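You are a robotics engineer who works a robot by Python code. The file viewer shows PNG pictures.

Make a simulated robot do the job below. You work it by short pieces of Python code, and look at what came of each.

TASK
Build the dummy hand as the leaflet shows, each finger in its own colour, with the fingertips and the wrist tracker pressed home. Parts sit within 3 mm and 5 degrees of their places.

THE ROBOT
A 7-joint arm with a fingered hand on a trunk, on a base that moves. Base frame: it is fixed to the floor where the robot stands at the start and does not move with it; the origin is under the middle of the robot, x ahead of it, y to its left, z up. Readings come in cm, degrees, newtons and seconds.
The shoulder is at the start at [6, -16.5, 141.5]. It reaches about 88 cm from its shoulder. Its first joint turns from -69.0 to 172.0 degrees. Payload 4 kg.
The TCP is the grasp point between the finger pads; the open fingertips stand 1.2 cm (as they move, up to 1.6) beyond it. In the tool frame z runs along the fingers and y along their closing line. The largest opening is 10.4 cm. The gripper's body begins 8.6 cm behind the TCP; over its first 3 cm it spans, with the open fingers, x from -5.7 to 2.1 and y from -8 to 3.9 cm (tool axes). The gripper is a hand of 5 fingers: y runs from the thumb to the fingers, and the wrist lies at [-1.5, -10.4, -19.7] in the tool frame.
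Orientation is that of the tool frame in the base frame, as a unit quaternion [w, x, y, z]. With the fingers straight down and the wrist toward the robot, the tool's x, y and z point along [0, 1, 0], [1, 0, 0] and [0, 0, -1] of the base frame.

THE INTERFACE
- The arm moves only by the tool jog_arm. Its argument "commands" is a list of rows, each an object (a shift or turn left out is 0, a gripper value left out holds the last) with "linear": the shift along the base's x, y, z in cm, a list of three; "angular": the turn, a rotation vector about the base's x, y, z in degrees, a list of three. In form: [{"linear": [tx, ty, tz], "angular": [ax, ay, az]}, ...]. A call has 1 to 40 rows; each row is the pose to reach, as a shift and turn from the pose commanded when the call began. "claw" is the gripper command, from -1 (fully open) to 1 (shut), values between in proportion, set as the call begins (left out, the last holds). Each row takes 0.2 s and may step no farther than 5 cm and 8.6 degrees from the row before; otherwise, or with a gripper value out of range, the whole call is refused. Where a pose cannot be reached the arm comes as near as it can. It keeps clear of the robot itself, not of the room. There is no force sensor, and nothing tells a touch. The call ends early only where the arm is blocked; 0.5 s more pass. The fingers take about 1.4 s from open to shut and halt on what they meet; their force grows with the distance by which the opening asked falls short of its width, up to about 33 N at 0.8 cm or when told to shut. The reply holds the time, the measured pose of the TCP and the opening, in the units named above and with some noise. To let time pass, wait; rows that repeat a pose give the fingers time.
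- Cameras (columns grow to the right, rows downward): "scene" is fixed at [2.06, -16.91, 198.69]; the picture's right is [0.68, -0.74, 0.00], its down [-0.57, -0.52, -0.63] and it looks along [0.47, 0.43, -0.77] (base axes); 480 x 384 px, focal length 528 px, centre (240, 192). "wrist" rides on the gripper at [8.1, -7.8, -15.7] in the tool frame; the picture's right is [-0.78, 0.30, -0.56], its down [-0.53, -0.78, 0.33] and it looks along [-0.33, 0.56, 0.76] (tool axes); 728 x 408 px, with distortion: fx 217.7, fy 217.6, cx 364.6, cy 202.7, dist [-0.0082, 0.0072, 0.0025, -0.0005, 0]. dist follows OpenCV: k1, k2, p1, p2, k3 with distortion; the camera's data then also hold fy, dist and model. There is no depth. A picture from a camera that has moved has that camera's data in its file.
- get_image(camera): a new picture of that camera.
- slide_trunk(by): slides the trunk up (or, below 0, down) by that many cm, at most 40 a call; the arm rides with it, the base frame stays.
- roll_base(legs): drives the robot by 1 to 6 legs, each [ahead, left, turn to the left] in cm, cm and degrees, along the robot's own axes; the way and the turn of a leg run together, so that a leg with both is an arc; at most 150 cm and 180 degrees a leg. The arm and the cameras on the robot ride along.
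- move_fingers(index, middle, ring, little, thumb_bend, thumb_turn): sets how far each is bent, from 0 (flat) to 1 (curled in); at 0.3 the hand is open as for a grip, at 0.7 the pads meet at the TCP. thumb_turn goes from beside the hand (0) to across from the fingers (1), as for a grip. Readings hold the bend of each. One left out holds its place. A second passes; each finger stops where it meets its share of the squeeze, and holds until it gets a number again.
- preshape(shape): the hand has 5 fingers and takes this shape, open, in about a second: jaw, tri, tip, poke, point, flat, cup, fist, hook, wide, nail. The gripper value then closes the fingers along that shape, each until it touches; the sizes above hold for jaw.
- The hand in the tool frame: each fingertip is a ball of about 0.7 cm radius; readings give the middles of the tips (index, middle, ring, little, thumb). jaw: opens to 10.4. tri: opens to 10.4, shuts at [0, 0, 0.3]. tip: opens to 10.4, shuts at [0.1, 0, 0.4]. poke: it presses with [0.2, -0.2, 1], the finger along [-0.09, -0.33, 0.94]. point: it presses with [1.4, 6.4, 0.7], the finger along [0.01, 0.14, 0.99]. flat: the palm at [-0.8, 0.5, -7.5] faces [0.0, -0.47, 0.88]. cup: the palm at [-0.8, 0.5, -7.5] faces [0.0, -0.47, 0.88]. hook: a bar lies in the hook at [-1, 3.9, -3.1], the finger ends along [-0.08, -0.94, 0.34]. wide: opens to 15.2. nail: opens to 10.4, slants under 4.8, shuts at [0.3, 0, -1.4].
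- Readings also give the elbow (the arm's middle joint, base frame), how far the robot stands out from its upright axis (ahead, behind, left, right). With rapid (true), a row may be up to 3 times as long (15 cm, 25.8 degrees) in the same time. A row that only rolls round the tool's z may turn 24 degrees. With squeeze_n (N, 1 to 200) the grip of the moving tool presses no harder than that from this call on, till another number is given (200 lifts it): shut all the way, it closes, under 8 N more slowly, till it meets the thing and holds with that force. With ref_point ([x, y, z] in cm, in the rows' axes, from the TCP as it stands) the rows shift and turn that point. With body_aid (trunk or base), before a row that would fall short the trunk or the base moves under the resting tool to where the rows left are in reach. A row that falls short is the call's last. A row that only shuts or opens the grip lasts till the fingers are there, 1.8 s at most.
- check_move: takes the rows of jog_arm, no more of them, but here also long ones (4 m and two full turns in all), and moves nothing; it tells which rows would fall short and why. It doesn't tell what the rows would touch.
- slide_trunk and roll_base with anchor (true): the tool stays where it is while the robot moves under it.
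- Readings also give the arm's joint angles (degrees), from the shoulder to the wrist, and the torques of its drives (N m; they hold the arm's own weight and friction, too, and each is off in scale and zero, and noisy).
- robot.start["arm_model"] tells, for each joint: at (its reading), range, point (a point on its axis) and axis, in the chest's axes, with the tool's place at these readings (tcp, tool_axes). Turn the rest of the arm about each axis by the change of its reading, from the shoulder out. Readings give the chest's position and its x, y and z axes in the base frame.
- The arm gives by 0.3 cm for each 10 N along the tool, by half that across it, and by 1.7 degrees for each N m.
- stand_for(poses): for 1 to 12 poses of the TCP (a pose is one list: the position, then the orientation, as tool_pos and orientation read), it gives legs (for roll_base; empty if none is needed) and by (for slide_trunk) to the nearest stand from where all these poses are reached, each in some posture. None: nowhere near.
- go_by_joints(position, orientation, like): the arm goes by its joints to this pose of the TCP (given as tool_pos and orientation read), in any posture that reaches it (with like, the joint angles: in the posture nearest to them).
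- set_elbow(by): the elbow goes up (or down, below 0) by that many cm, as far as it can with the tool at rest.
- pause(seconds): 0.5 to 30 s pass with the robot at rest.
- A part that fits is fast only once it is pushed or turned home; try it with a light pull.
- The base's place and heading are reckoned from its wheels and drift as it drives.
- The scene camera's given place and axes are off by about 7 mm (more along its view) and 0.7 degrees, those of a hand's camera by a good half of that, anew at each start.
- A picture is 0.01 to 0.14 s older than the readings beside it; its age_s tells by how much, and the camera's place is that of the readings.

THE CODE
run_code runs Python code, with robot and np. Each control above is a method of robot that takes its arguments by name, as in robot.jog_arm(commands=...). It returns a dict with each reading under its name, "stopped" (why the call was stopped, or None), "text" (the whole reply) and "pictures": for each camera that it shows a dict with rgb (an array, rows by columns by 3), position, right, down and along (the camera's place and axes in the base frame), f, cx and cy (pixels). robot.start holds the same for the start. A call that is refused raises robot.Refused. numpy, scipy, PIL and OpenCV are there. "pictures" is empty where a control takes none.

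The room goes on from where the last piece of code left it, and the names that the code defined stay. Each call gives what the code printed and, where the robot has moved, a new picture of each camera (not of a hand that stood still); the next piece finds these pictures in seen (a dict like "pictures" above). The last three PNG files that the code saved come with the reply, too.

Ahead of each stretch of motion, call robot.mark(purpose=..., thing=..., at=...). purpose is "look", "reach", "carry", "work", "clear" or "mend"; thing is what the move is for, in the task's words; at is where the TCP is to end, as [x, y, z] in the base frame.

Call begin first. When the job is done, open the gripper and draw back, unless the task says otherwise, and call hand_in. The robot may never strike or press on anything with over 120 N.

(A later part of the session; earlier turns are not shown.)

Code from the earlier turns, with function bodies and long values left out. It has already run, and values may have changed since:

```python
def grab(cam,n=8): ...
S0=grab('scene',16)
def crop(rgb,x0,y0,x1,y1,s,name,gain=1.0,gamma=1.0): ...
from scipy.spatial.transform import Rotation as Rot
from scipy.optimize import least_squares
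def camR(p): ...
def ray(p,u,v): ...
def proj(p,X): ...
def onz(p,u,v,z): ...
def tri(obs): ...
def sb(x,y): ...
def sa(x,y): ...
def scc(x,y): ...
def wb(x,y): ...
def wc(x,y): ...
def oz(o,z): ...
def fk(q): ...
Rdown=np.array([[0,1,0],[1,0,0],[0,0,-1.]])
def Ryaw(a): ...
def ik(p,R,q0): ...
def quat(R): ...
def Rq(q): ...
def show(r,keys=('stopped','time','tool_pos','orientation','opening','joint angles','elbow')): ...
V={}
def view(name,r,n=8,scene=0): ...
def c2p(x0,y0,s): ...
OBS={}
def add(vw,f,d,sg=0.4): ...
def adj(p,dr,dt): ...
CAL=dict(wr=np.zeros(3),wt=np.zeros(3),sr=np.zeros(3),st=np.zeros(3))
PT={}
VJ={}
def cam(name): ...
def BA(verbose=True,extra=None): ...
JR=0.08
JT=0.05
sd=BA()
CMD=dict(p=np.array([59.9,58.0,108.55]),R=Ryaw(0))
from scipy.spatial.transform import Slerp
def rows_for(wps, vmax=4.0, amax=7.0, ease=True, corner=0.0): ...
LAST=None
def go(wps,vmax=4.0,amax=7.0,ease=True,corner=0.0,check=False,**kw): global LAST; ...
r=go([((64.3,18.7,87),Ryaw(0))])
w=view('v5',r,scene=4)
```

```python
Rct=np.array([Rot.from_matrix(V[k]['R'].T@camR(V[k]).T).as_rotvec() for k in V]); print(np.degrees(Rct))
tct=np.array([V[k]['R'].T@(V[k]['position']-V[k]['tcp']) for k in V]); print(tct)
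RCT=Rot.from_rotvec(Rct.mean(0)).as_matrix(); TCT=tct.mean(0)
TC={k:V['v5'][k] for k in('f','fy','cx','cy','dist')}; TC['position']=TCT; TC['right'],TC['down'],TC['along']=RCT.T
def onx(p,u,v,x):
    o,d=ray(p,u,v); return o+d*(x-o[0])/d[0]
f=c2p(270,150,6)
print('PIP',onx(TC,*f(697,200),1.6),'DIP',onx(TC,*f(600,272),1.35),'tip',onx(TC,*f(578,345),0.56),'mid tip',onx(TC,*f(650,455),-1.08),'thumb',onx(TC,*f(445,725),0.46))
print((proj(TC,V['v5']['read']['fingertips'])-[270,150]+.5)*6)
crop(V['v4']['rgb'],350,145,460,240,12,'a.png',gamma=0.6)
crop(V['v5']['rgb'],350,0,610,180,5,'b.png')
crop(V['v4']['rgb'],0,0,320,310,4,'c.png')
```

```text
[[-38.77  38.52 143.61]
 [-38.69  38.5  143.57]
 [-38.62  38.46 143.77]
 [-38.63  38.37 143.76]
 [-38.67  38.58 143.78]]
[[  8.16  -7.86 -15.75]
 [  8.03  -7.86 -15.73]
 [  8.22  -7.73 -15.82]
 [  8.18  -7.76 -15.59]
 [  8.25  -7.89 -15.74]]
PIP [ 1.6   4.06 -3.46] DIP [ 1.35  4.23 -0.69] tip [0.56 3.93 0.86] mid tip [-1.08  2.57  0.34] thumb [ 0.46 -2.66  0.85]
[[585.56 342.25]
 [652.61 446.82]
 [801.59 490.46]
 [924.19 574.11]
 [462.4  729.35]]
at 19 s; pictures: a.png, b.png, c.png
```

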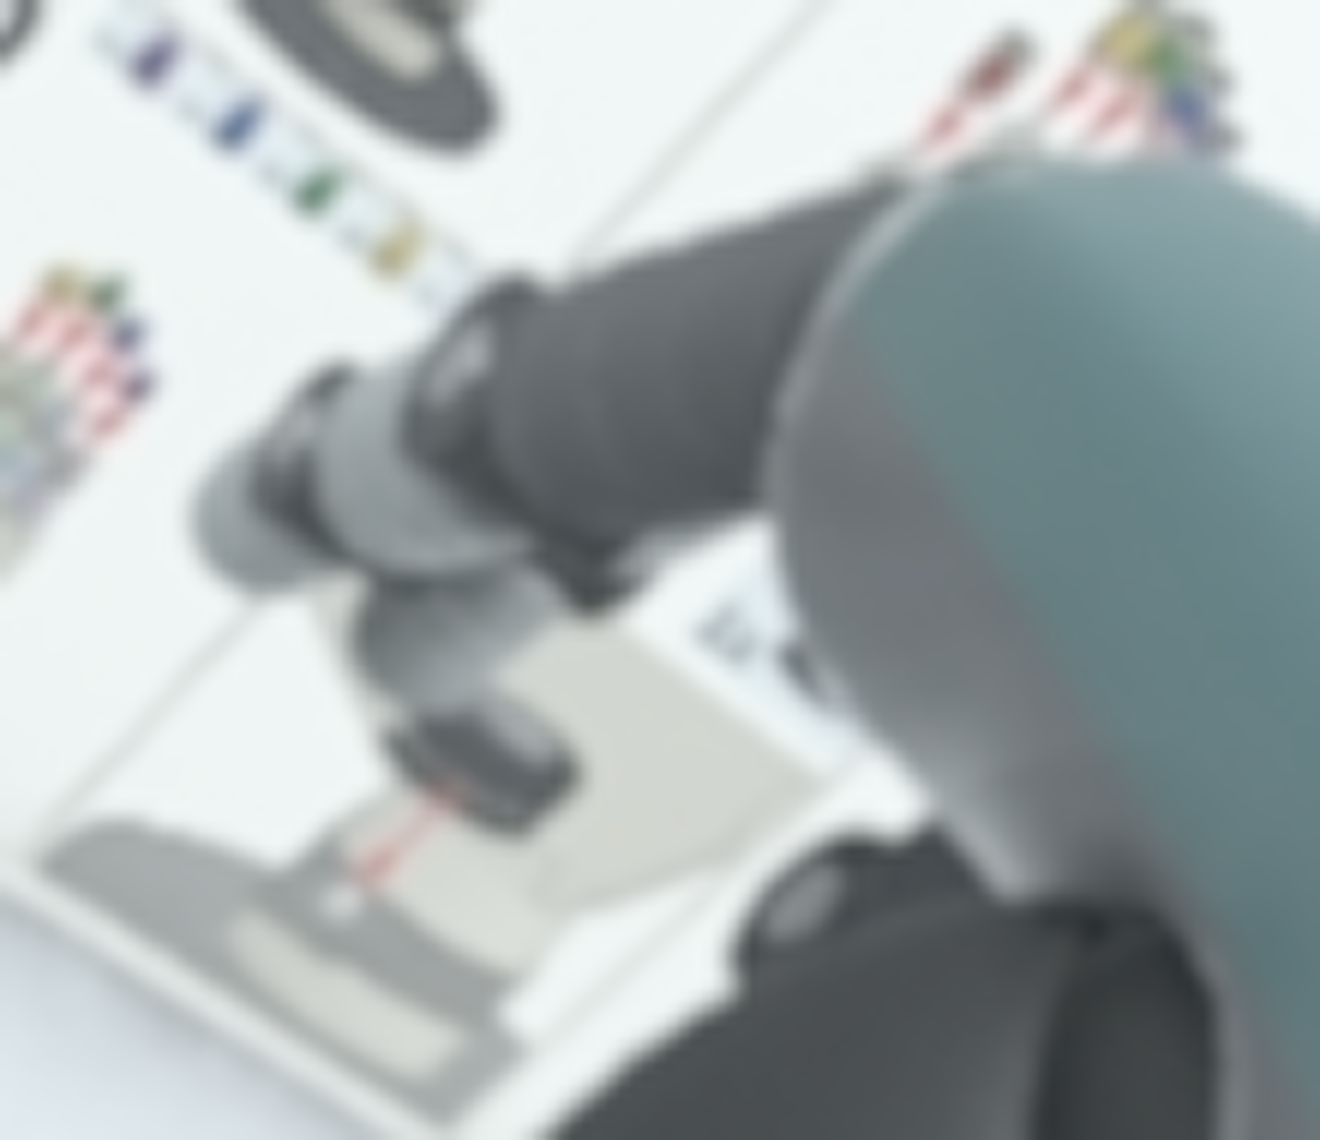

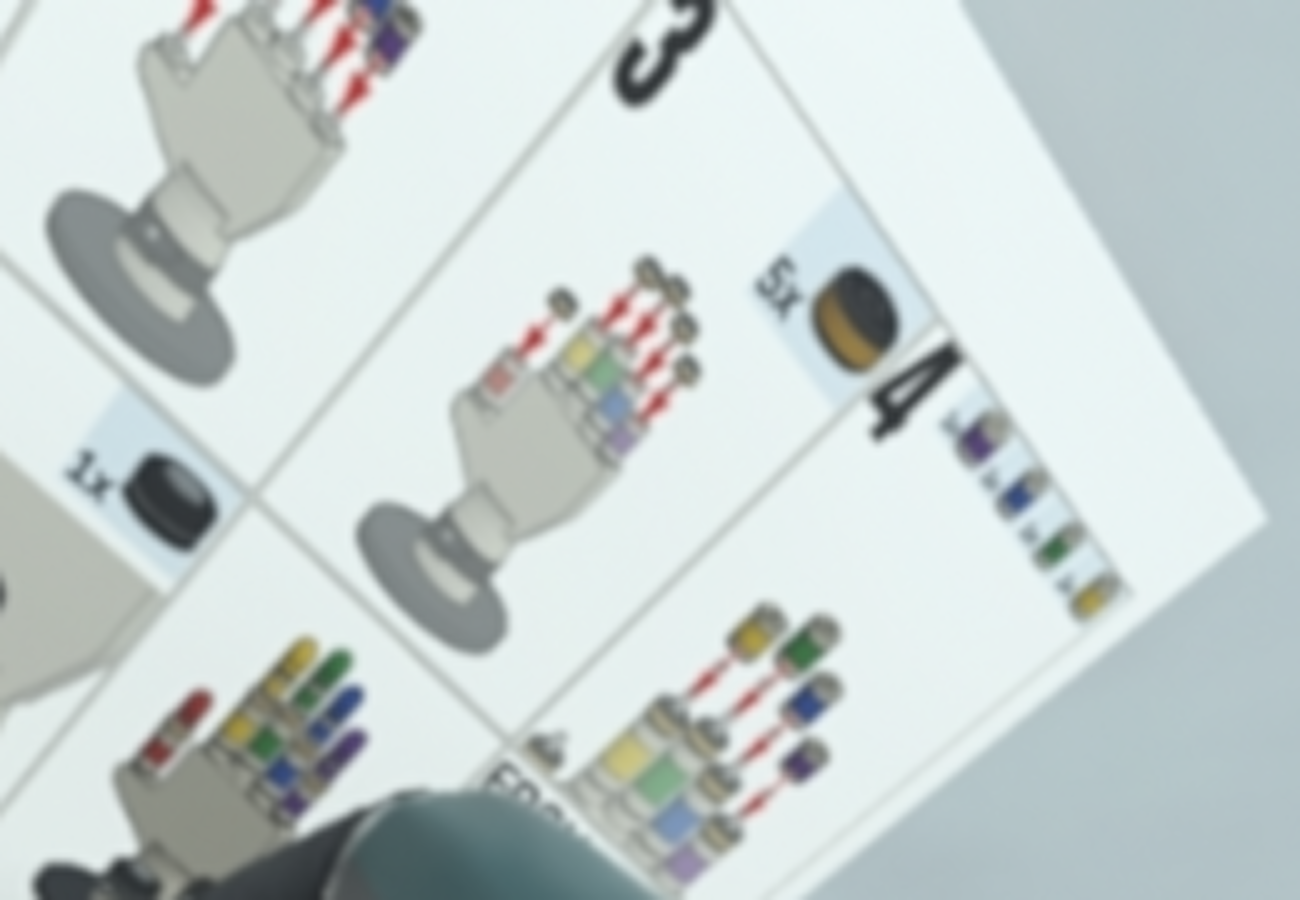

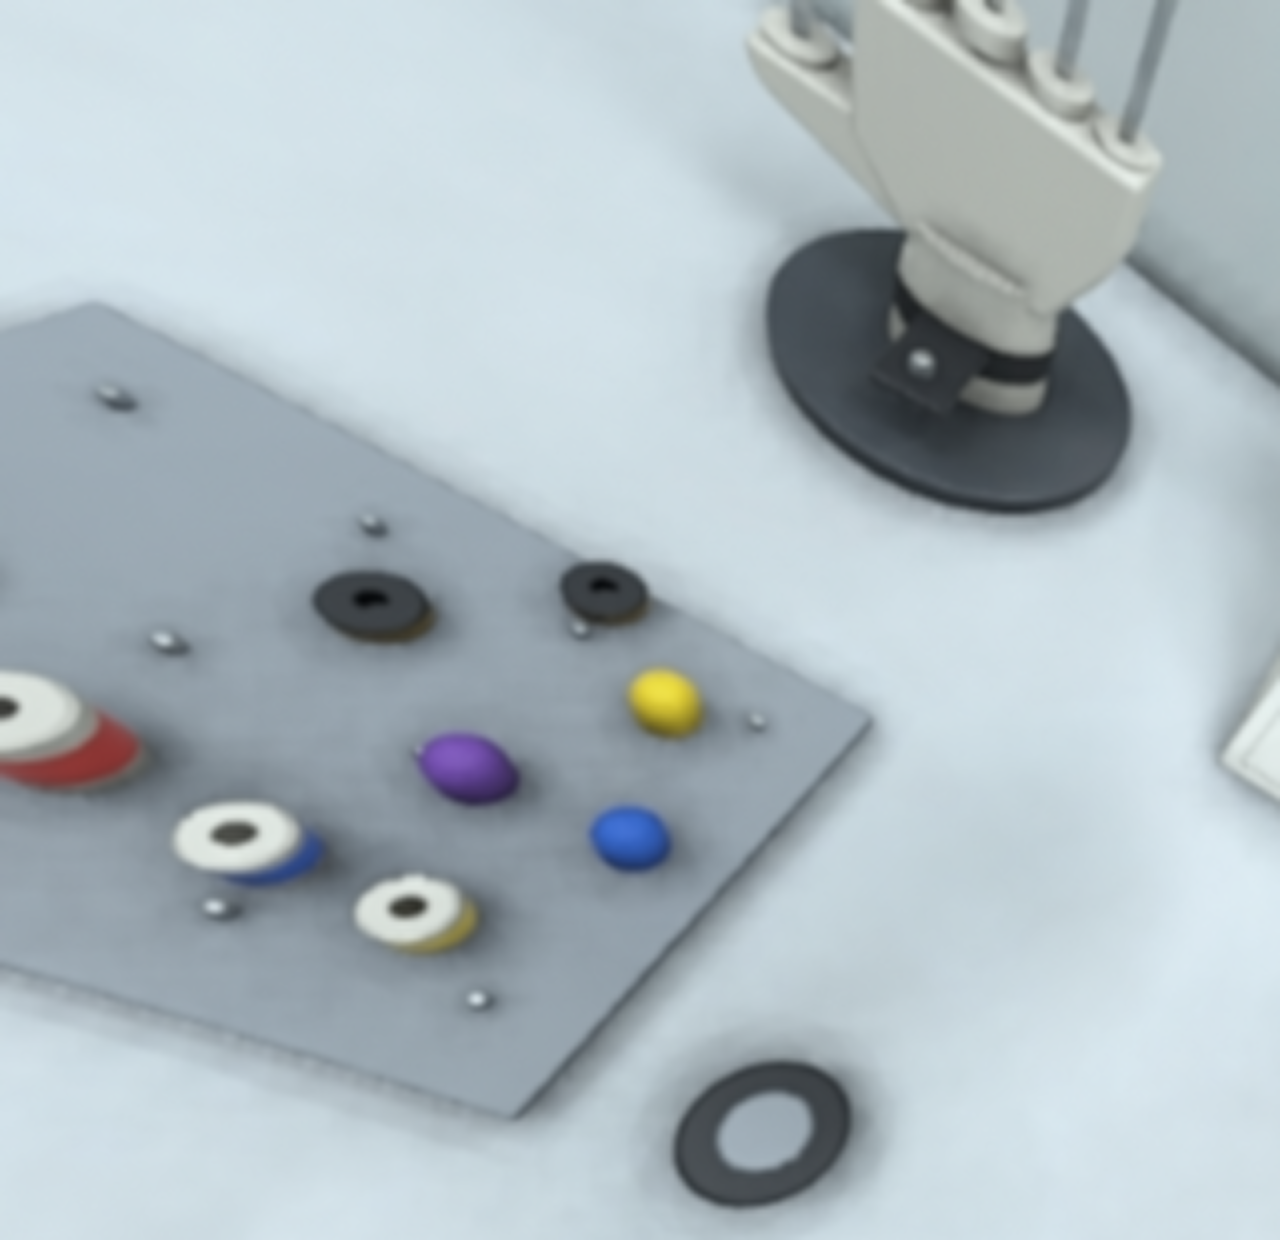

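```python
f=c2p(350,145,12)
print('ring PIP curled',onx(TC,*f(805,895),-1.75),'index PIP open',onx(TC,*f(462,360),1.75),'DIP',onx(TC,*f(300,420),1.6))
add('v4',c2p(0,0,4),dict(Rp=(0,708),Bm=(234,833),Ym=(408,906),trk=(764,1131),oB=(369,598),oC=(603,585),stud=(921,361),b0=(802,32),b2=(994,8),b3=(1066,72),b4=(1130,137),d20=(112,395),d21=(372,523),d22=(580,628),d23=(756,720),d11=(165,640),d02=(217,906),d03=(477,998)),0.5)
del OBS['v4']['Rp']
add('v5',c2p(270,150,6),dict(Pp=(370,625),Gm=(612,673),Bp=(521,921),Pm=(195,1101),Yp=(878,1257),Gp=(965,866),oE=(466,1272),e20=(327,488),e10=(220,743),e00=(79,1067),e01=(364,1165),e02=(604,1252),e21=(538,607),e12=(672,950)),0.4)
add('S',c2p(255,258,9),dict(oE=(386,596),e20=(423,158),e10=(306,281),e00=(183,405),e01=(338,526),e02=(501,663),e12=(622,520)))
sd=BA()
for k in sorted(PT): print(k,PT[k],sd[k])
crop(V['v4']['rgb'],345,285,460,395,10,'a.png')
crop(V['v3']['rgb'],395,290,475,395,11,'b.png')
crop(V['v5']['rgb'],280,235,440,400,8,'c.png',gamma=0.8)
```

```text
ring PIP curled [-1.75  2.21 -4.19] index PIP open [ 1.75  4.8  -3.65] DIP [ 1.6   5.82 -1.08]
wr [-0.29 -0.16 -0.09] [0.14 0.13 0.17] wt [-0.01  0.06 -0.04] [0.39 0.39 0.39] sr [-0.43 -0.25  0.86] st [ 0.39 -0.43  0.47]
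v3 rms 0.27 worst d23 0.49 [-0.02 -0.01  0.03  0.01  0.   -0.01]
v2 rms 0.42 worst t1 1.18 [-0.03  0.02 -0.01 -0.   -0.02 -0.01]
v1 rms 0.37 worst t0 0.86 [ 0.07  0.02 -0.01  0.    0.02  0.01]
S rms 0.35 worst t1 0.89 
v4 rms 0.34 worst d23 0.83 [-0.07 -0.06 -0.    0.02 -0.02  0.  ]
v5 rms 0.08 worst Pm 0.13 [ 0.03  0.03 -0.01 -0.03  0.02 -0.  ]
Bm [57.3  62.69 79.58] [0.43 0.41 0.41]
Bp [60.97 14.1  80.83] [0.41 0.4  0.43]
Gm [66.45 12.98 79.55] [0.42 0.41 0.44]
Gp [66.    3.71 81.18] [0.41 0.42 0.43]
Pm [56.76 17.79 78.75] [0.41 0.4  0.44]
Pp [64.59 18.69 80.18] [0.41 0.4  0.44]
Rp [57.79 66.88 80.72] [0.43 0.41 0.42]
Ym [57.22 59.08 79.37] [0.42 0.41 0.41]
Yp [58.33  4.35 80.8 ] [0.41 0.41 0.43]
b0 [85.83 68.47 87.64] [0.43 0.41 0.43]
b1 [86.34 65.19 92.68] [0.43 0.41 0.44]
b2 [86.69 62.81 92.98] [0.43 0.41 0.43]
b3 [87.03 60.44 92.63] [0.43 0.41 0.43]
b4 [87.37 58.03 92.16] [0.43 0.41 0.43]
d00 [55.54 73.63 77.56] [0.44 0.41 0.42]
d01 [55.66 68.04 77.66] [0.43 0.41 0.43]
d02 [55.77 62.4  77.71] [0.43 0.41 0.41]
d03 [55.9  56.8  77.61] [0.43 0.41 0.43]
d11 [61.17 68.15 77.68] [0.43 0.41 0.43]
d20 [66.56 73.88 77.61] [0.44 0.41 0.42]
d21 [66.65 68.19 77.68] [0.43 0.41 0.43]
d22 [66.82 62.68 77.51] [0.43 0.41 0.44]
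d23 [66.85 57.08 77.46] [0.43 0.41 0.44]
e00 [56.63 19.47 77.59] [0.41 0.4  0.46]
e01 [56.78 13.89 77.64] [0.41 0.41 0.44]
e02 [56.86  8.12 77.38] [0.41 0.41 0.44]
e10 [62.2  19.54 77.36] [0.42 0.4  0.48]
e12 [62.45  8.31 77.51] [0.41 0.41 0.44]
e20 [67.86 19.72 77.2 ] [0.43 0.41 0.49]
oA [60.1  72.33 78.34] [0.44 0.41 0.43]
oB [64.42 66.2  78.37] [0.43 0.41 0.43]
oC [68.26 62.92 78.44] [0.43 0.41 0.44]
oE [55.84 11.5  78.11] [0.41 0.41 0.44]
stud [81.6  60.99 81.98] [0.44 0.41 0.44]
t0 [85.91 68.52 92.45] [0.46 0.42 0.47]
t1 [ 86.13  65.26 100.1 ] [0.46 0.41 0.45]
t2 [ 86.59  62.91 101.18] [0.45 0.41 0.44]
t3 [ 87.02  60.53 100.27] [0.44 0.41 0.45]
t4 [87.21 58.13 98.52] [0.45 0.41 0.45]
trk [55.35 48.49 78.6 ] [0.42 0.4  0.43]
at 19 s; pictures: a.png, b.png, c.png
```

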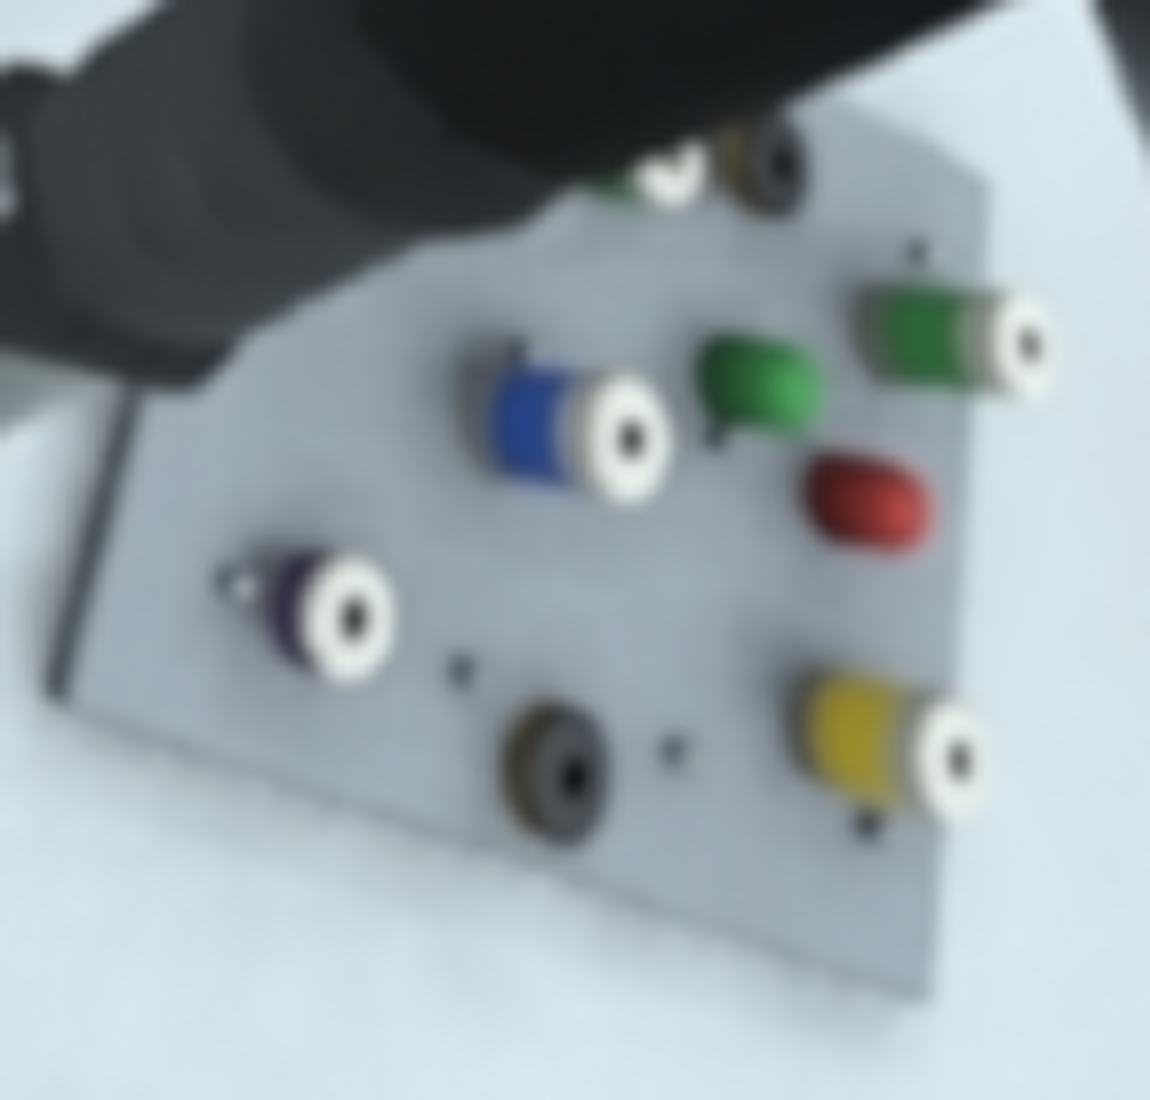

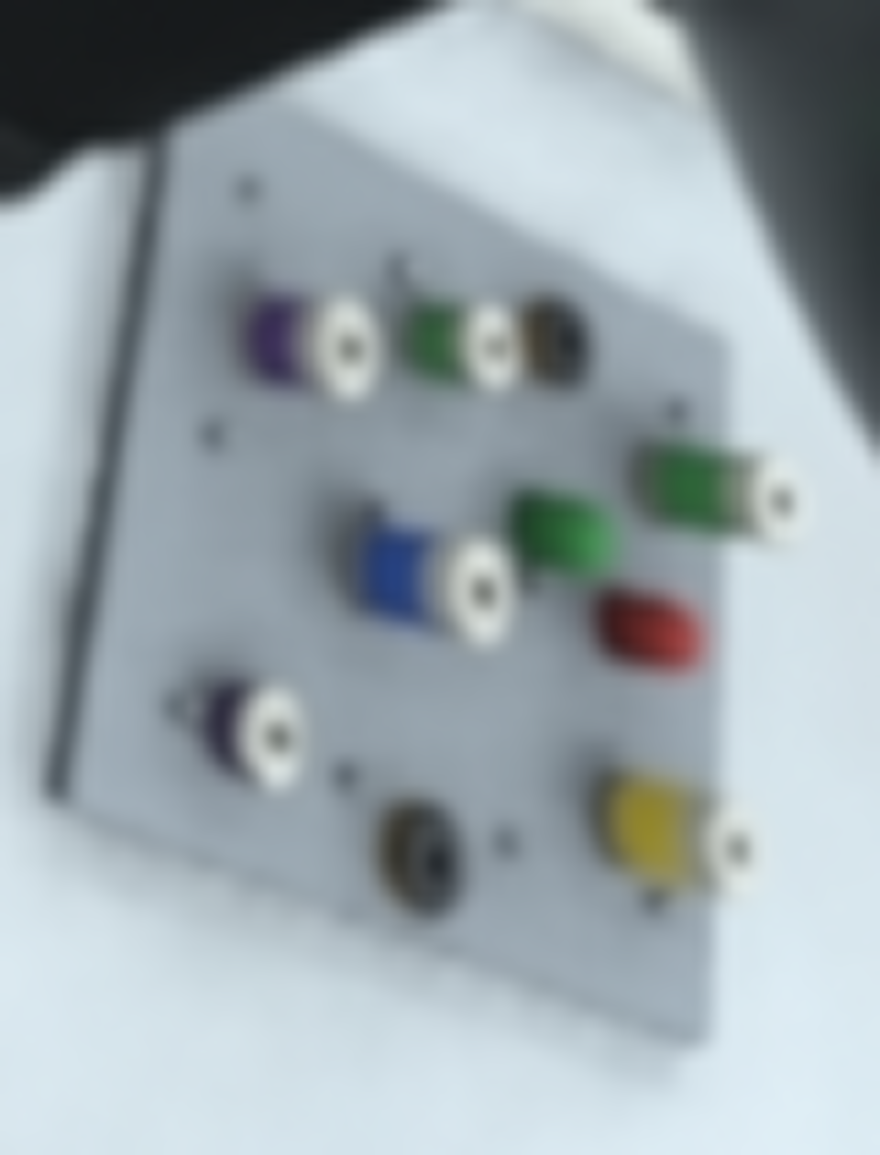

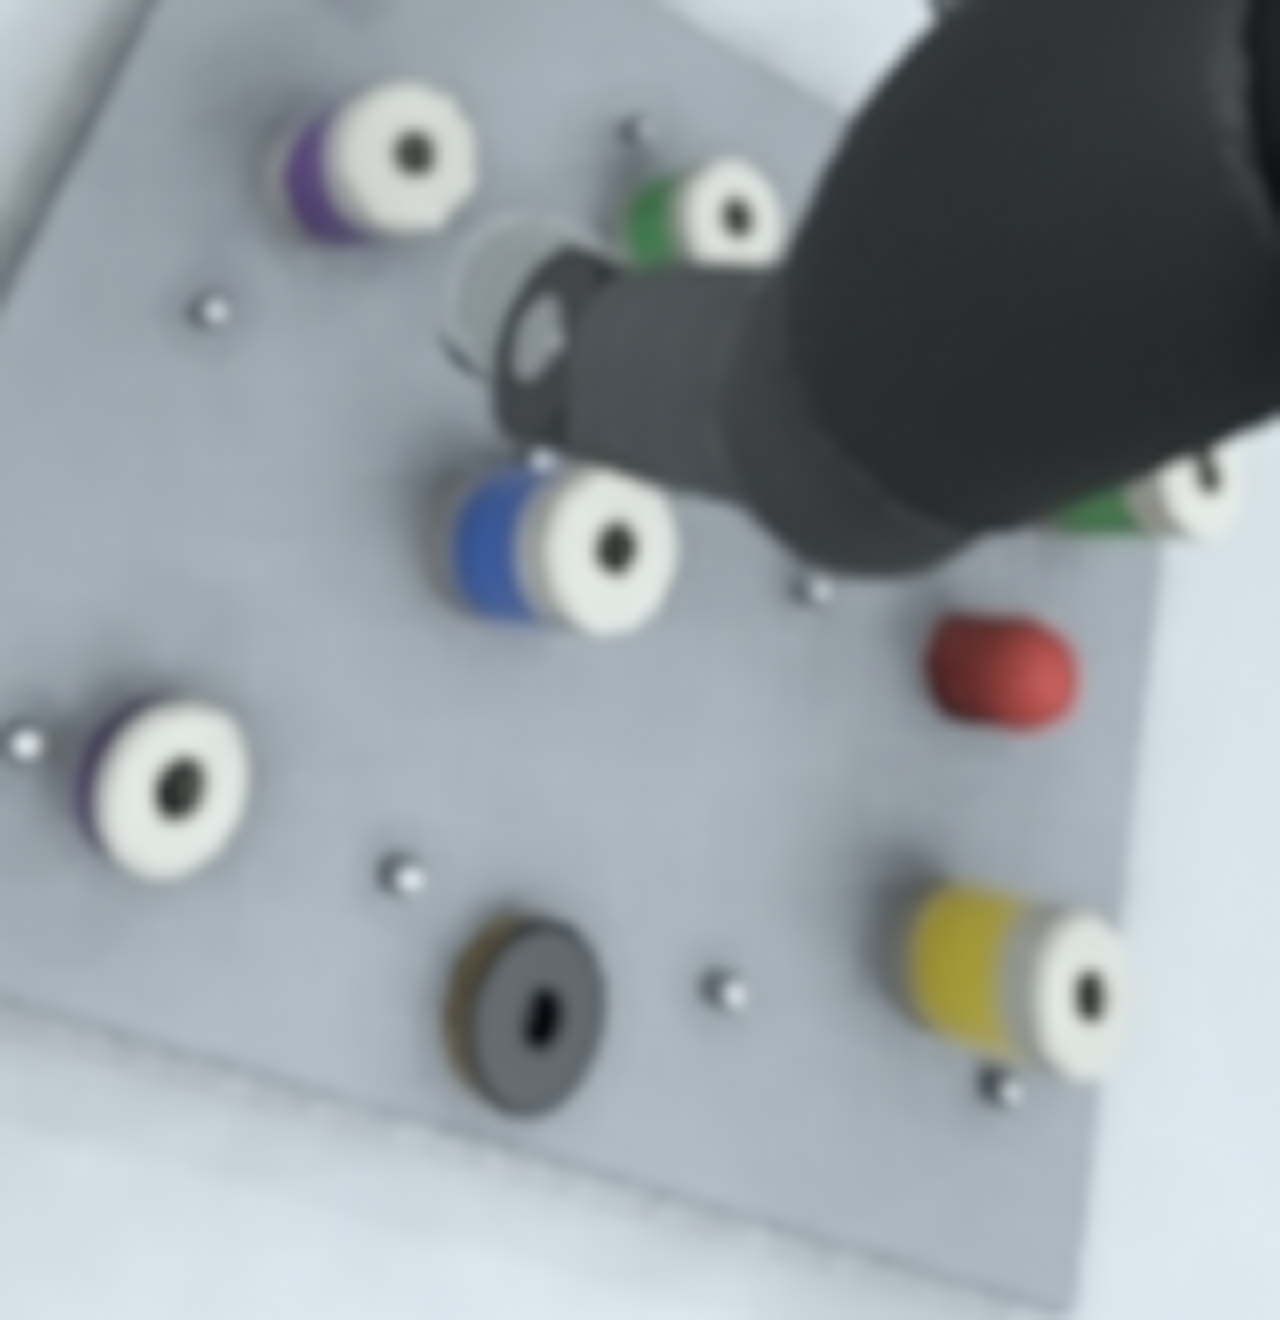

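```python
add('v4',c2p(345,285,10),dict(Bp=(630,440),Pm=(352,619),Yp=(959,761),Gp=(1030,346),oE=(574,777),oD=(783,162)))
add('v3',c2p(395,290,11),dict(Pp=(350,348),Gm=(497,346),Bp=(484,593),Pm=(279,737),Yp=(738,849),Gp=(781,501),oE=(436,862),oD=(568,345)))
add('S',c2p(255,258,9),dict(oD=(745,380)),0.7)
add('v5',c2p(280,235,8),dict(Pp=(414,153),Gm=(737,217),Bp=(616,548),Pm=(179,789),Yp=(1090,997),oE=(543,1018)),0.25)
add('v5',c2p(270,150,6),dict(cR2=(262,345)),0.6); add('S',c2p(255,258,9),dict(cR2=(406,60),cR0=(57,420),cR1=(689,928),cR3=(1027,518)),0.5)
add('v4',c2p(345,285,10),dict(cR0=(62,700),cR1=(930,1003),cR3=(990,183)),0.6); add('v3',c2p(395,290,11),dict(cR0=(64,803),cR1=(706,1048),cR3=(730,340)),0.6)
add('v4',c2p(0,0,4),dict(cL2=(97,300),cL3=(873,716),cL1=(514,1116)),0.6); add('v3',c2p(100,80,4),dict(cL2=(457,432),cL3=(848,643),cL1=(703,946),cL0=(172,748)),0.6)
add('S',c2p(115,160,10),dict(cL2=(478,40),cL3=(987,413),cL1=(594,742),cL0=(82,332)),0.5); add('v1',c2p(320,80,7),dict(cL2=(255,535),cL0=(94,872)),0.6)
sd=BA()
for k in sorted(PT): 
    if k[0] in 'cBGPRYo': print(k,PT[k])
p=PT['Pp']
r=go([((p[0]-0.1,p[1],82.6),Ryaw(0))],vmax=1.0,claw=0.27,squeeze_n=200); print(r['shape'],r['fingertips'],r['bend'],r['opening'])
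w=view('v6',r)
crop(w['rgb'],270,170,430,330,8,'a.png')
```

```text
wr [-0.29 -0.15 -0.1 ] [0.14 0.13 0.16] wt [ 0.    0.07 -0.04] [0.39 0.39 0.39] sr [-0.36 -0.25  0.86] st [ 0.36 -0.6   0.54]
v3 rms 0.28 worst cL1 0.59 [-0.02 -0.01  0.04  0.    0.   -0.  ]
v2 rms 0.42 worst t1 1.17 [-0.03  0.02 -0.01 -0.   -0.02 -0.01]
v1 rms 0.36 worst t0 0.84 [ 0.07  0.02 -0.01  0.    0.01  0.01]
S rms 0.33 worst t1 0.88 
v4 rms 0.28 worst d23 0.81 [-0.05 -0.06 -0.    0.02 -0.02 -0.01]
v5 rms 0.07 worst cR2 0.15 [ 0.02  0.03 -0.02 -0.03  0.02  0.  ]
Bm [57.29 62.68 79.58]
Bp [60.94 14.13 80.91]
Gm [66.44 13.01 79.61]
Gp [65.98  3.74 81.19]
Pm [56.74 17.82 78.85]
Pp [64.58 18.7  80.27]
Rp [57.78 66.87 80.73]
Ym [57.21 59.07 79.37]
Yp [58.31  4.38 80.81]
cL0 [53.03 76.08 77.22]
cL1 [53.51 54.15 77.02]
cL2 [68.94 76.33 77.36]
cL3 [69.41 54.48 77.21]
cR0 [54.14 21.94 76.99]
cR1 [54.57  0.01 77.01]
cR2 [70.19 22.33 76.86]
cR3 [70.57  0.25 76.97]
oA [60.09 72.32 78.34]
oB [64.41 66.19 78.37]
oC [68.25 62.91 78.44]
oD [67.98  8.34 78.05]
oE [55.82 11.5  78.15]
t 21.1 pos [64.63, 18.78, 82.5] err [ 0.15  0.08 -0.1 ] rot err [0.16 0.   0.16] q [ 56.  75. -96.  98.  32. -27.  62.] elb [ 30.   7. 122.]
tri [[0.84, 2.61, 0.39], [-0.88, 2.6, 0.42], [-2.45, -0.69, -5.51], [-3.65, -0.79, -6.07], [-0.03, -2.74, 0.3]] [0.55, 0.55, 0.95, 0.96, 0.55, 1.0] 3.82
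at 21 s; pictures: scene, wrist, a.png
```

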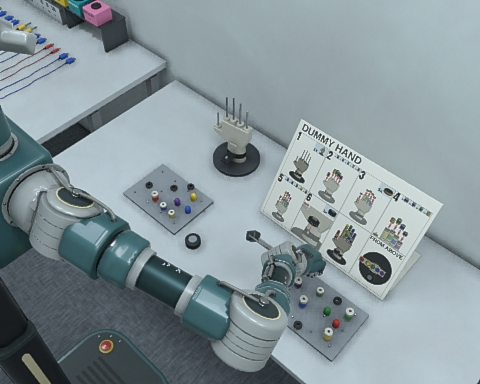

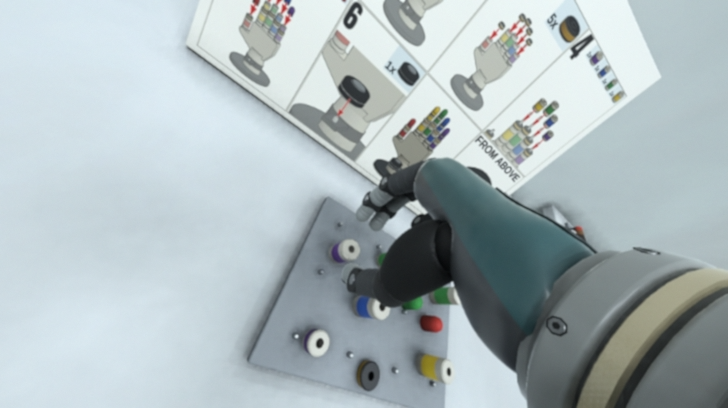

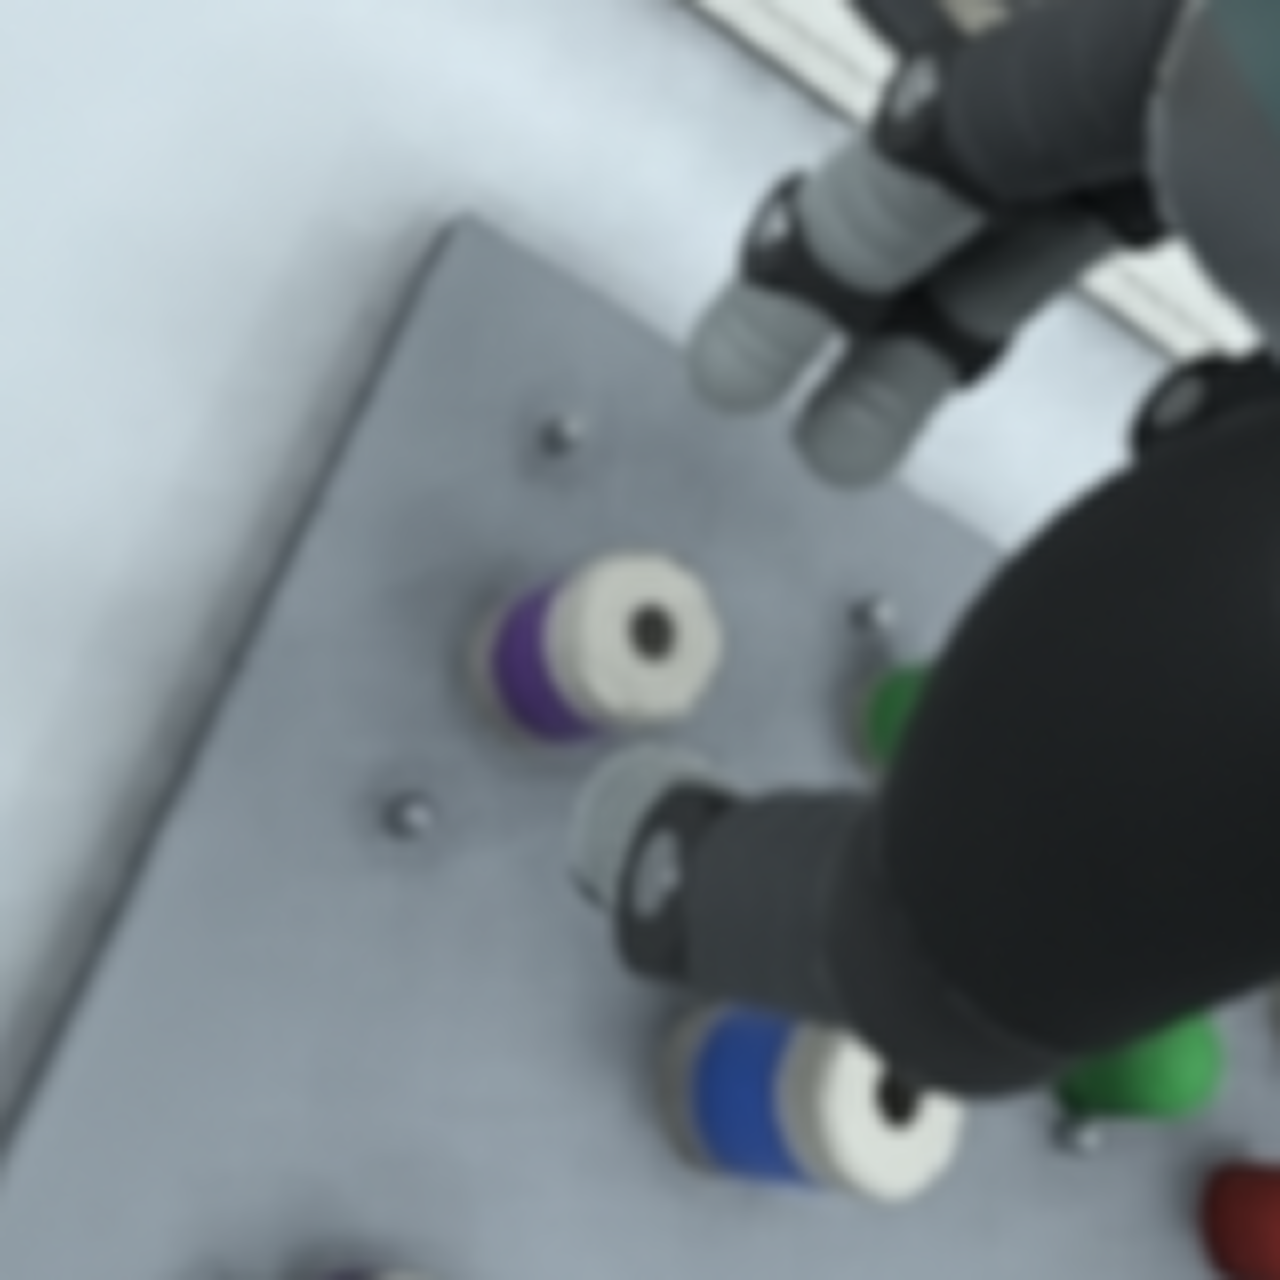

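```python
def gray(w): return w['rgb']@np.array([.3,.5,.2],np.float32)
from scipy.ndimage import map_coordinates, gaussian_filter
def blob(w,u,v,rad=4.0,sign=-1,it=6):
    g=gray(w)
    for i in range(it):
        s=np.arange(-rad,rad+.01,.25); X,Y=np.meshgrid(s,s); rr=np.hypot(X,Y)
        a=sign*map_coordinates(g,[v+Y,u+X],order=3 if i==it-1 else 1,mode='nearest')
        bg=np.median(a[(rr>rad-.6)&(rr<=rad)]); a=(a-bg); m=a[rr<=rad].max()
        wt=np.clip(a-0.3*m,0,None)*(rr<=rad); u+=(wt*X).sum()/wt.sum(); v+=(wt*Y).sum()/wt.sum()
    return u,v
def mount():
    global RCT,TCT,TC
    Rc=np.array([Rot.from_matrix(V[k]['R'].T@camR(V[k]).T).as_rotvec() for k in V]); tc=np.array([V[k]['R'].T@(V[k]['position']-V[k]['tcp']) for k in V])
    RCT=Rot.from_rotvec(Rc.mean(0)).as_matrix(); TCT=tc.mean(0)
    TC={k:V['v5'][k] for k in('f','fy','cx','cy','dist')}; TC['position']=TCT; TC['right'],TC['down'],TC['along']=RCT.T
mount(); print(TCT)
def toolpose(w):
    R=camR(w).T@RCT.T; return w['position']-R@TCT,R
for k in V: print(k,toolpose(V[k])[0],V[k]['tcp'],np.degrees(Rot.from_matrix(toolpose(V[k])[1]@Rdown.T).as_rotvec()))
def auto(vw,names,rad=None,sign=-1,sg=0.2):
    c=cam(vw); w=S0 if vw=='S' else V[vw]
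    for k in names:
        uv=proj(c,PT[k])[0]; d=(PT[k]-c['position'])@c['along']; R_=rad or max(2.0,0.55*c['f']/d)
        u,v=blob(w,*uv,R_,sign); old=OBS.setdefault(vw,{}).get(k)
        OBS[vw][k]=(u,v,sg)
        if np.hypot(u-uv[0],v-uv[1])>0.8: print('  far',vw,k,np.array([u,v])-uv)
auto('v6',['Pp','Pm','Yp','oE']); auto('v5',['Pp','Pm','Yp','oE','Bp','Gm']); auto('v4',['Bm','Ym','Bp','Pm','Yp','Gp','oE','oB','oC']); auto('v3',['Rp','Bm','Ym','Pp','Bp','Pm','Yp','Gp'],sg=.25); auto('v2',['Rp','Bm','Ym'],sg=.25); auto('v1',['Rp','Bm','Ym'],sg=.25)
f=c2p(270,170,8)
FT=[(np.array(V['v6']['read']['fingertips'][i]),f(*xy),s) for i,xy,s in [(0,(743,360),.5),(1,(850,435),.5),(4,(652,825),1.0)]]
def extra(x,X):
    res=[]
    z=np.array([X[k][2] for k in X if k[0]=='c']); res+=list((z-z.mean())/.05)
    z=np.array([X[k][2] for k in X if k[0]=='o']); res+=list((z-z.mean())/.05)
    for i in range(5): res+=list((X['t%d'%i]-X['b%d'%i])[:2]/.04)
    c=adj(TC,x[:3],x[3:6])
    for p,uv,s in FT: res+=list((proj(c,p)[0]-uv)/s)
    return np.array(res)
sd=BA(extra=extra)
c=adj(TC,CAL['wr'],CAL['wt'])
for p,uv,s in FT: print(proj(c,p)[0]-uv)
for k in sorted(PT): 
    if k[0] in 'cBGPRYotb': print(k,PT[k])
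```

```text
[  8.14  -7.83 -15.74]
v1 [ 36.76  78.45 101.19] [ 36.77  78.45 101.16] [-0.1  -0.03  0.7 ]
v2 [ 60.    57.96 121.96] [ 60.01  58.08 121.96] [0.01 0.4  0.36]
v3 [ 59.95  58.06 108.59] [ 59.87  57.97 108.52] [0.04 0.36 0.29]
v4 [61.99 38.   98.77] [61.96 37.96 98.93] [-0.23  0.18 -0.02]
v5 [64.4  18.83 86.96] [64.45 18.72 86.96] [ 0.2  -0.06  0.1 ]
v6 [64.6  18.67 82.56] [64.63 18.78 82.5 ] [ 0.25 -0.04  0.11]
  far v6 Pp [1.97 0.9 ]
  far v6 Pm [2.29 1.05]
  far v6 Yp [1.87 0.74]
  far v6 oE [1.88 1.05]
  far v4 Bm [-0.62  0.63]
  far v4 Ym [-0.52  0.68]
  far v4 oB [-0.75  0.65]
  far v4 oC [-0.69  0.51]
  far v1 Rp [ 3.57 -7.05]
  far v1 Ym [ 3.2  -3.73]
wr [-0.18 -0.27 -0.08] [0.11 0.11 0.14] wt [-0.11  0.09 -0.02] [0.05 0.06 0.25] sr [-0.09 -0.27  0.76] st [ 0.33 -1.21  0.7 ]
v3 rms 0.32 worst t2 0.74 [-0.04 -0.02  0.05  0.02  0.    0.03]
v2 rms 0.50 worst t1 1.38 [-0.06  0.01 -0.    0.   -0.02  0.  ]
v1 rms 1.47 worst Rp 5.14 [ 0.08  0.06 -0.03 -0.02  0.04 -0.  ]
S rms 0.50 worst Rp 2.55 
v4 rms 0.27 worst d23 0.82 [-0.03 -0.09  0.01  0.03 -0.04 -0.02]
v5 rms 0.09 worst cR2 0.21 [ 0.05 -0.02  0.    0.02  0.06  0.  ]
v6 rms 0.06 worst Pm 0.11 [-0.01  0.04 -0.03 -0.07 -0.03 -0.01]
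[-0.21  0.03]
[ 0.03 -0.04]
[0.6  0.05]
Bm [57.27 62.61 79.47]
Bp [60.84 14.13 81.  ]
Gm [66.31 12.98 79.68]
Gp [65.86  3.73 81.28]
Pm [56.66 17.8  78.93]
Pp [64.45 18.67 80.38]
Rp [57.63 66.79 81.84]
Ym [57.17 58.94 79.47]
Yp [58.22  4.39 80.88]
b0 [85.83 68.39 87.48]
b1 [86.28 65.11 92.57]
b2 [86.66 62.74 92.85]
b3 [87.   60.37 92.51]
b4 [87.3  57.96 92.07]
cL0 [53.01 76.01 77.1 ]
cL1 [53.48 54.08 77.1 ]
cL2 [68.97 76.31 77.11]
cL3 [69.38 54.41 77.1 ]
cR0 [54.06 21.95 77.1 ]
cR1 [54.45  0.01 77.11]
cR2 [69.97 22.27 77.1 ]
cR3 [70.43  0.24 77.1 ]
oA [60.06 72.25 78.24]
oB [64.37 66.11 78.25]
oC [68.23 62.86 78.26]
oD [67.83  8.39 78.23]
oE [55.73 11.5  78.24]
t0 [85.83 68.39 92.36]
t1 [86.27 65.13 99.88]
t2 [ 86.65  62.76 101.01]
t3 [ 87.    60.39 100.14]
t4 [87.29 57.97 98.33]
trk [55.29 48.44 78.64]
at 21 s; pictures: none, as the robot has not moved
```

```python
add('v1',c2p(320,80,7),dict(Rp=(426,876),Bm=(494,963),Ym=(566,1020)))
JT=0.07
sd=BA(extra=extra)
for k in ['Pp','Rp','Bp','Gp','Yp','t0','t1','t2','t3','t4']: print(k,PT[k])
def camj(v):
    j=VJ.get(v,np.zeros(6)); return adj(V[v],CAL['wr']+j[:3],CAL['wt']+j[3:])
def tcam(): return adj(TC,CAL['wr'],CAL['wt'])
def to_tool(c,X):  # world point -> tool frame via the camera
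    t=tcam(); return t['position']+(camR(t).T@camR(c)@(np.atleast_2d(X)-c['position']).T).T
d=to_tool(camj('v6'),PT['Pp'])[0]; print('Pp in tool',d)
tgt=CMD['p']+Rdown@np.array([d[0],d[1]+0.05,d[2]+0.75]); print(tgt)
r=go([(tgt,None)],vmax=1.0)
w=view('v7',r)
crop(w['rgb'],310,190,420,300,10,'a.png')
```

```text
wr [-0.15 -0.19  0.06] [0.11 0.11 0.14] wt [-0.08  0.08 -0.02] [0.05 0.06 0.25] sr [-0.13 -0.15  0.85] st [ 0.59 -1.06  0.66]
v3 rms 0.30 worst t2 0.74 [-0.02 -0.01  0.04  0.    0.    0.  ]
v2 rms 0.48 worst t1 1.37 [-0.05  0.03 -0.02 -0.01 -0.05 -0.  ]
v1 rms 0.40 worst t0 0.92 [ 0.08  0.03 -0.01  0.    0.04  0.03]
S rms 0.33 worst t0 0.78 
v4 rms 0.27 worst d23 0.81 [-0.03 -0.07  0.    0.05 -0.03 -0.02]
v5 rms 0.09 worst cR2 0.23 [ 0.03 -0.01 -0.    0.03  0.07  0.01]
v6 rms 0.05 worst Pm 0.07 [-0.    0.02 -0.02 -0.08 -0.02 -0.01]
Pp [64.45 18.65 80.34]
Rp [57.66 66.82 80.62]
Bp [60.85 14.09 80.97]
Gp [65.9   3.7  81.25]
Yp [58.24  4.34 80.87]
t0 [85.76 68.46 92.31]
t1 [86.21 65.2  99.83]
t2 [ 86.61  62.83 100.96]
t3 [ 86.96  60.45 100.09]
t4 [87.26 58.04 98.27]
Pp in tool [-0.11 -0.13  2.19]
[64.4  18.59 79.66]
t 22.5 pos [64.55, 18.7, 79.56] err [ 0.15  0.11 -0.1 ] rot err [0.16 0.   0.16] q [ 52.  72. -94.  94.  27. -24.  67.] elb [ 31.   7. 120.]
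at 22 s; pictures: scene, wrist, a.png
```

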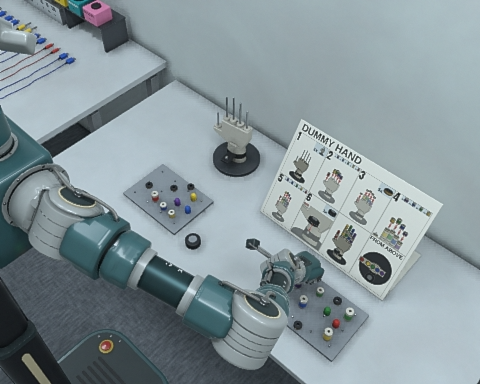

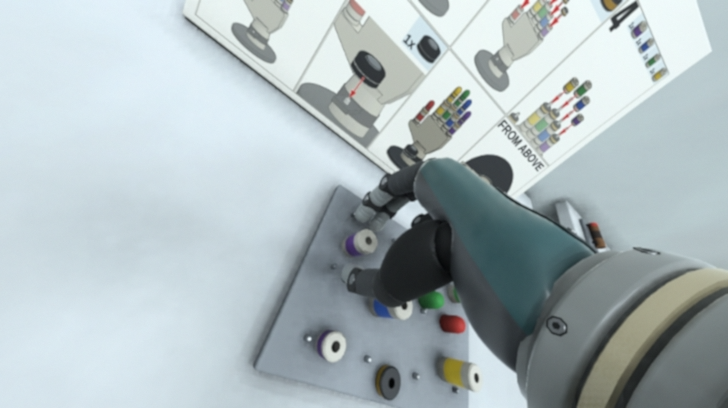

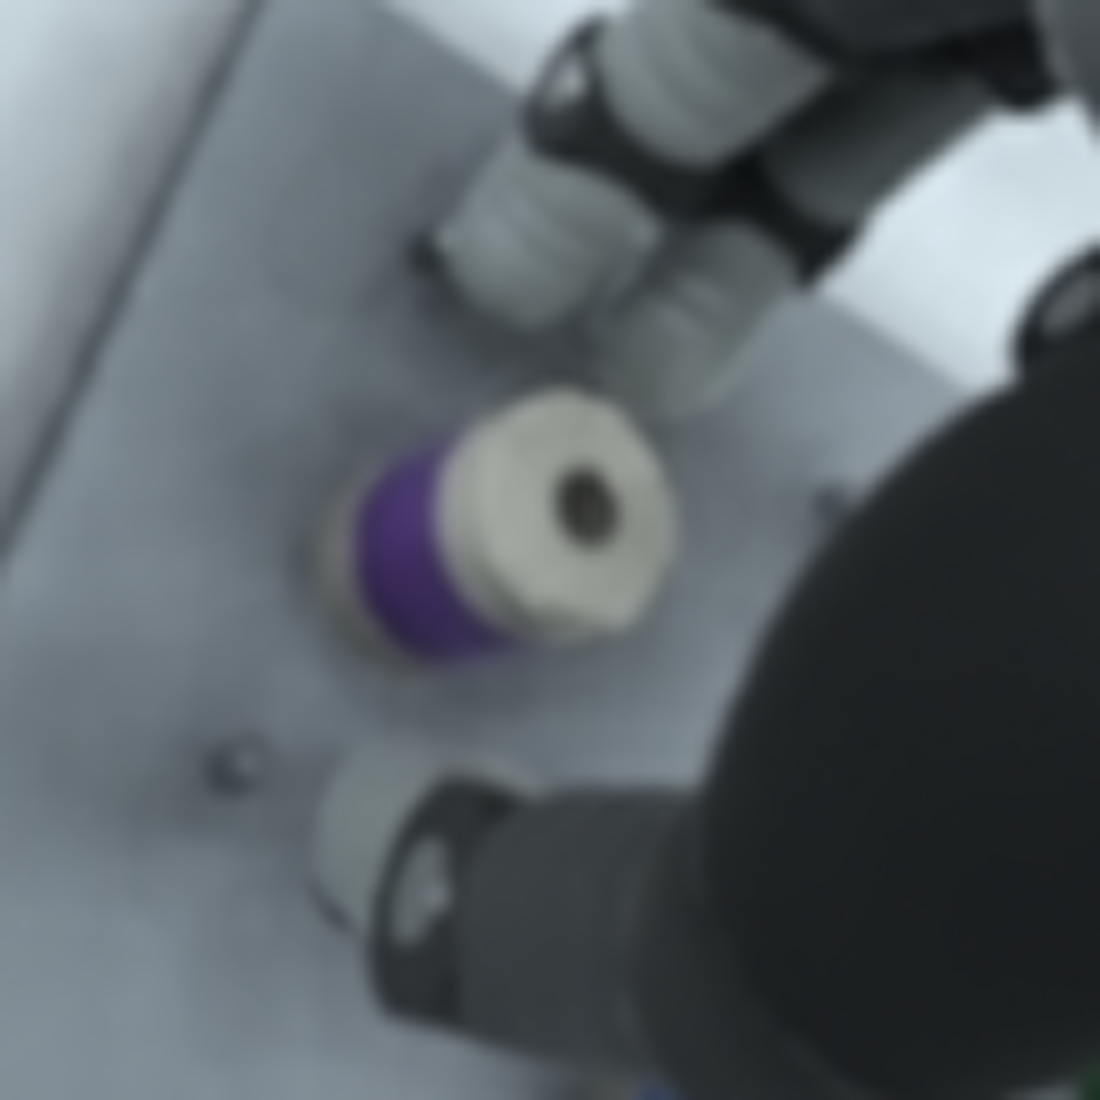

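```python
auto('v7',['Pp','Pm','Yp','oE'])
sd=BA(extra=extra,verbose=False); print(PT['Pp'],to_tool(camj('v7'),PT['Pp']),VJ['v7'])
def grip(claw,sq=None,n=1):
    global LAST
    kw={} if sq is None else dict(squeeze_n=sq)
    r=robot.jog_arm(commands=[dict(linear=[0,0,0],angular=[0,0,0])]*n,claw=claw,**kw); LAST=r
    print('t',r['time'],r['stopped'],'open',r['opening'],'tips',[r['fingertips'][i] for i in(0,1,4)],r['tool_pos']); return r
r=grip(1,8)
w=view('v8',r)
crop(w['rgb'],310,190,420,300,10,'a.png')
print(blob(V['v7'],368.3,240.2,5),blob(V['v8'],368.3,240.2,5))
```

```text
far v7 Pp [ 0.78 -1.12]
  far v7 Pm [ 0.9  -1.33]
  far v7 Yp [ 0.97 -0.71]
  far v7 oE [ 0.75 -1.11]
[64.48 18.65 80.37] [[ 0.03  0.   -0.79]] [ 0.    0.    0.   -0.03  0.06  0.01]
t 24.0 None open 1.18 tips [[0.89, 0.94, 0.38], [-0.78, 1.22, 0.43], [0.02, -1.78, 0.27]] [64.54, 18.69, 79.58]
(np.float64(368.1467536141337), np.float64(240.1849095529523)) (np.float64(366.7300387633358), np.float64(245.49494410243662))
at 24 s; pictures: scene, wrist, a.png
```

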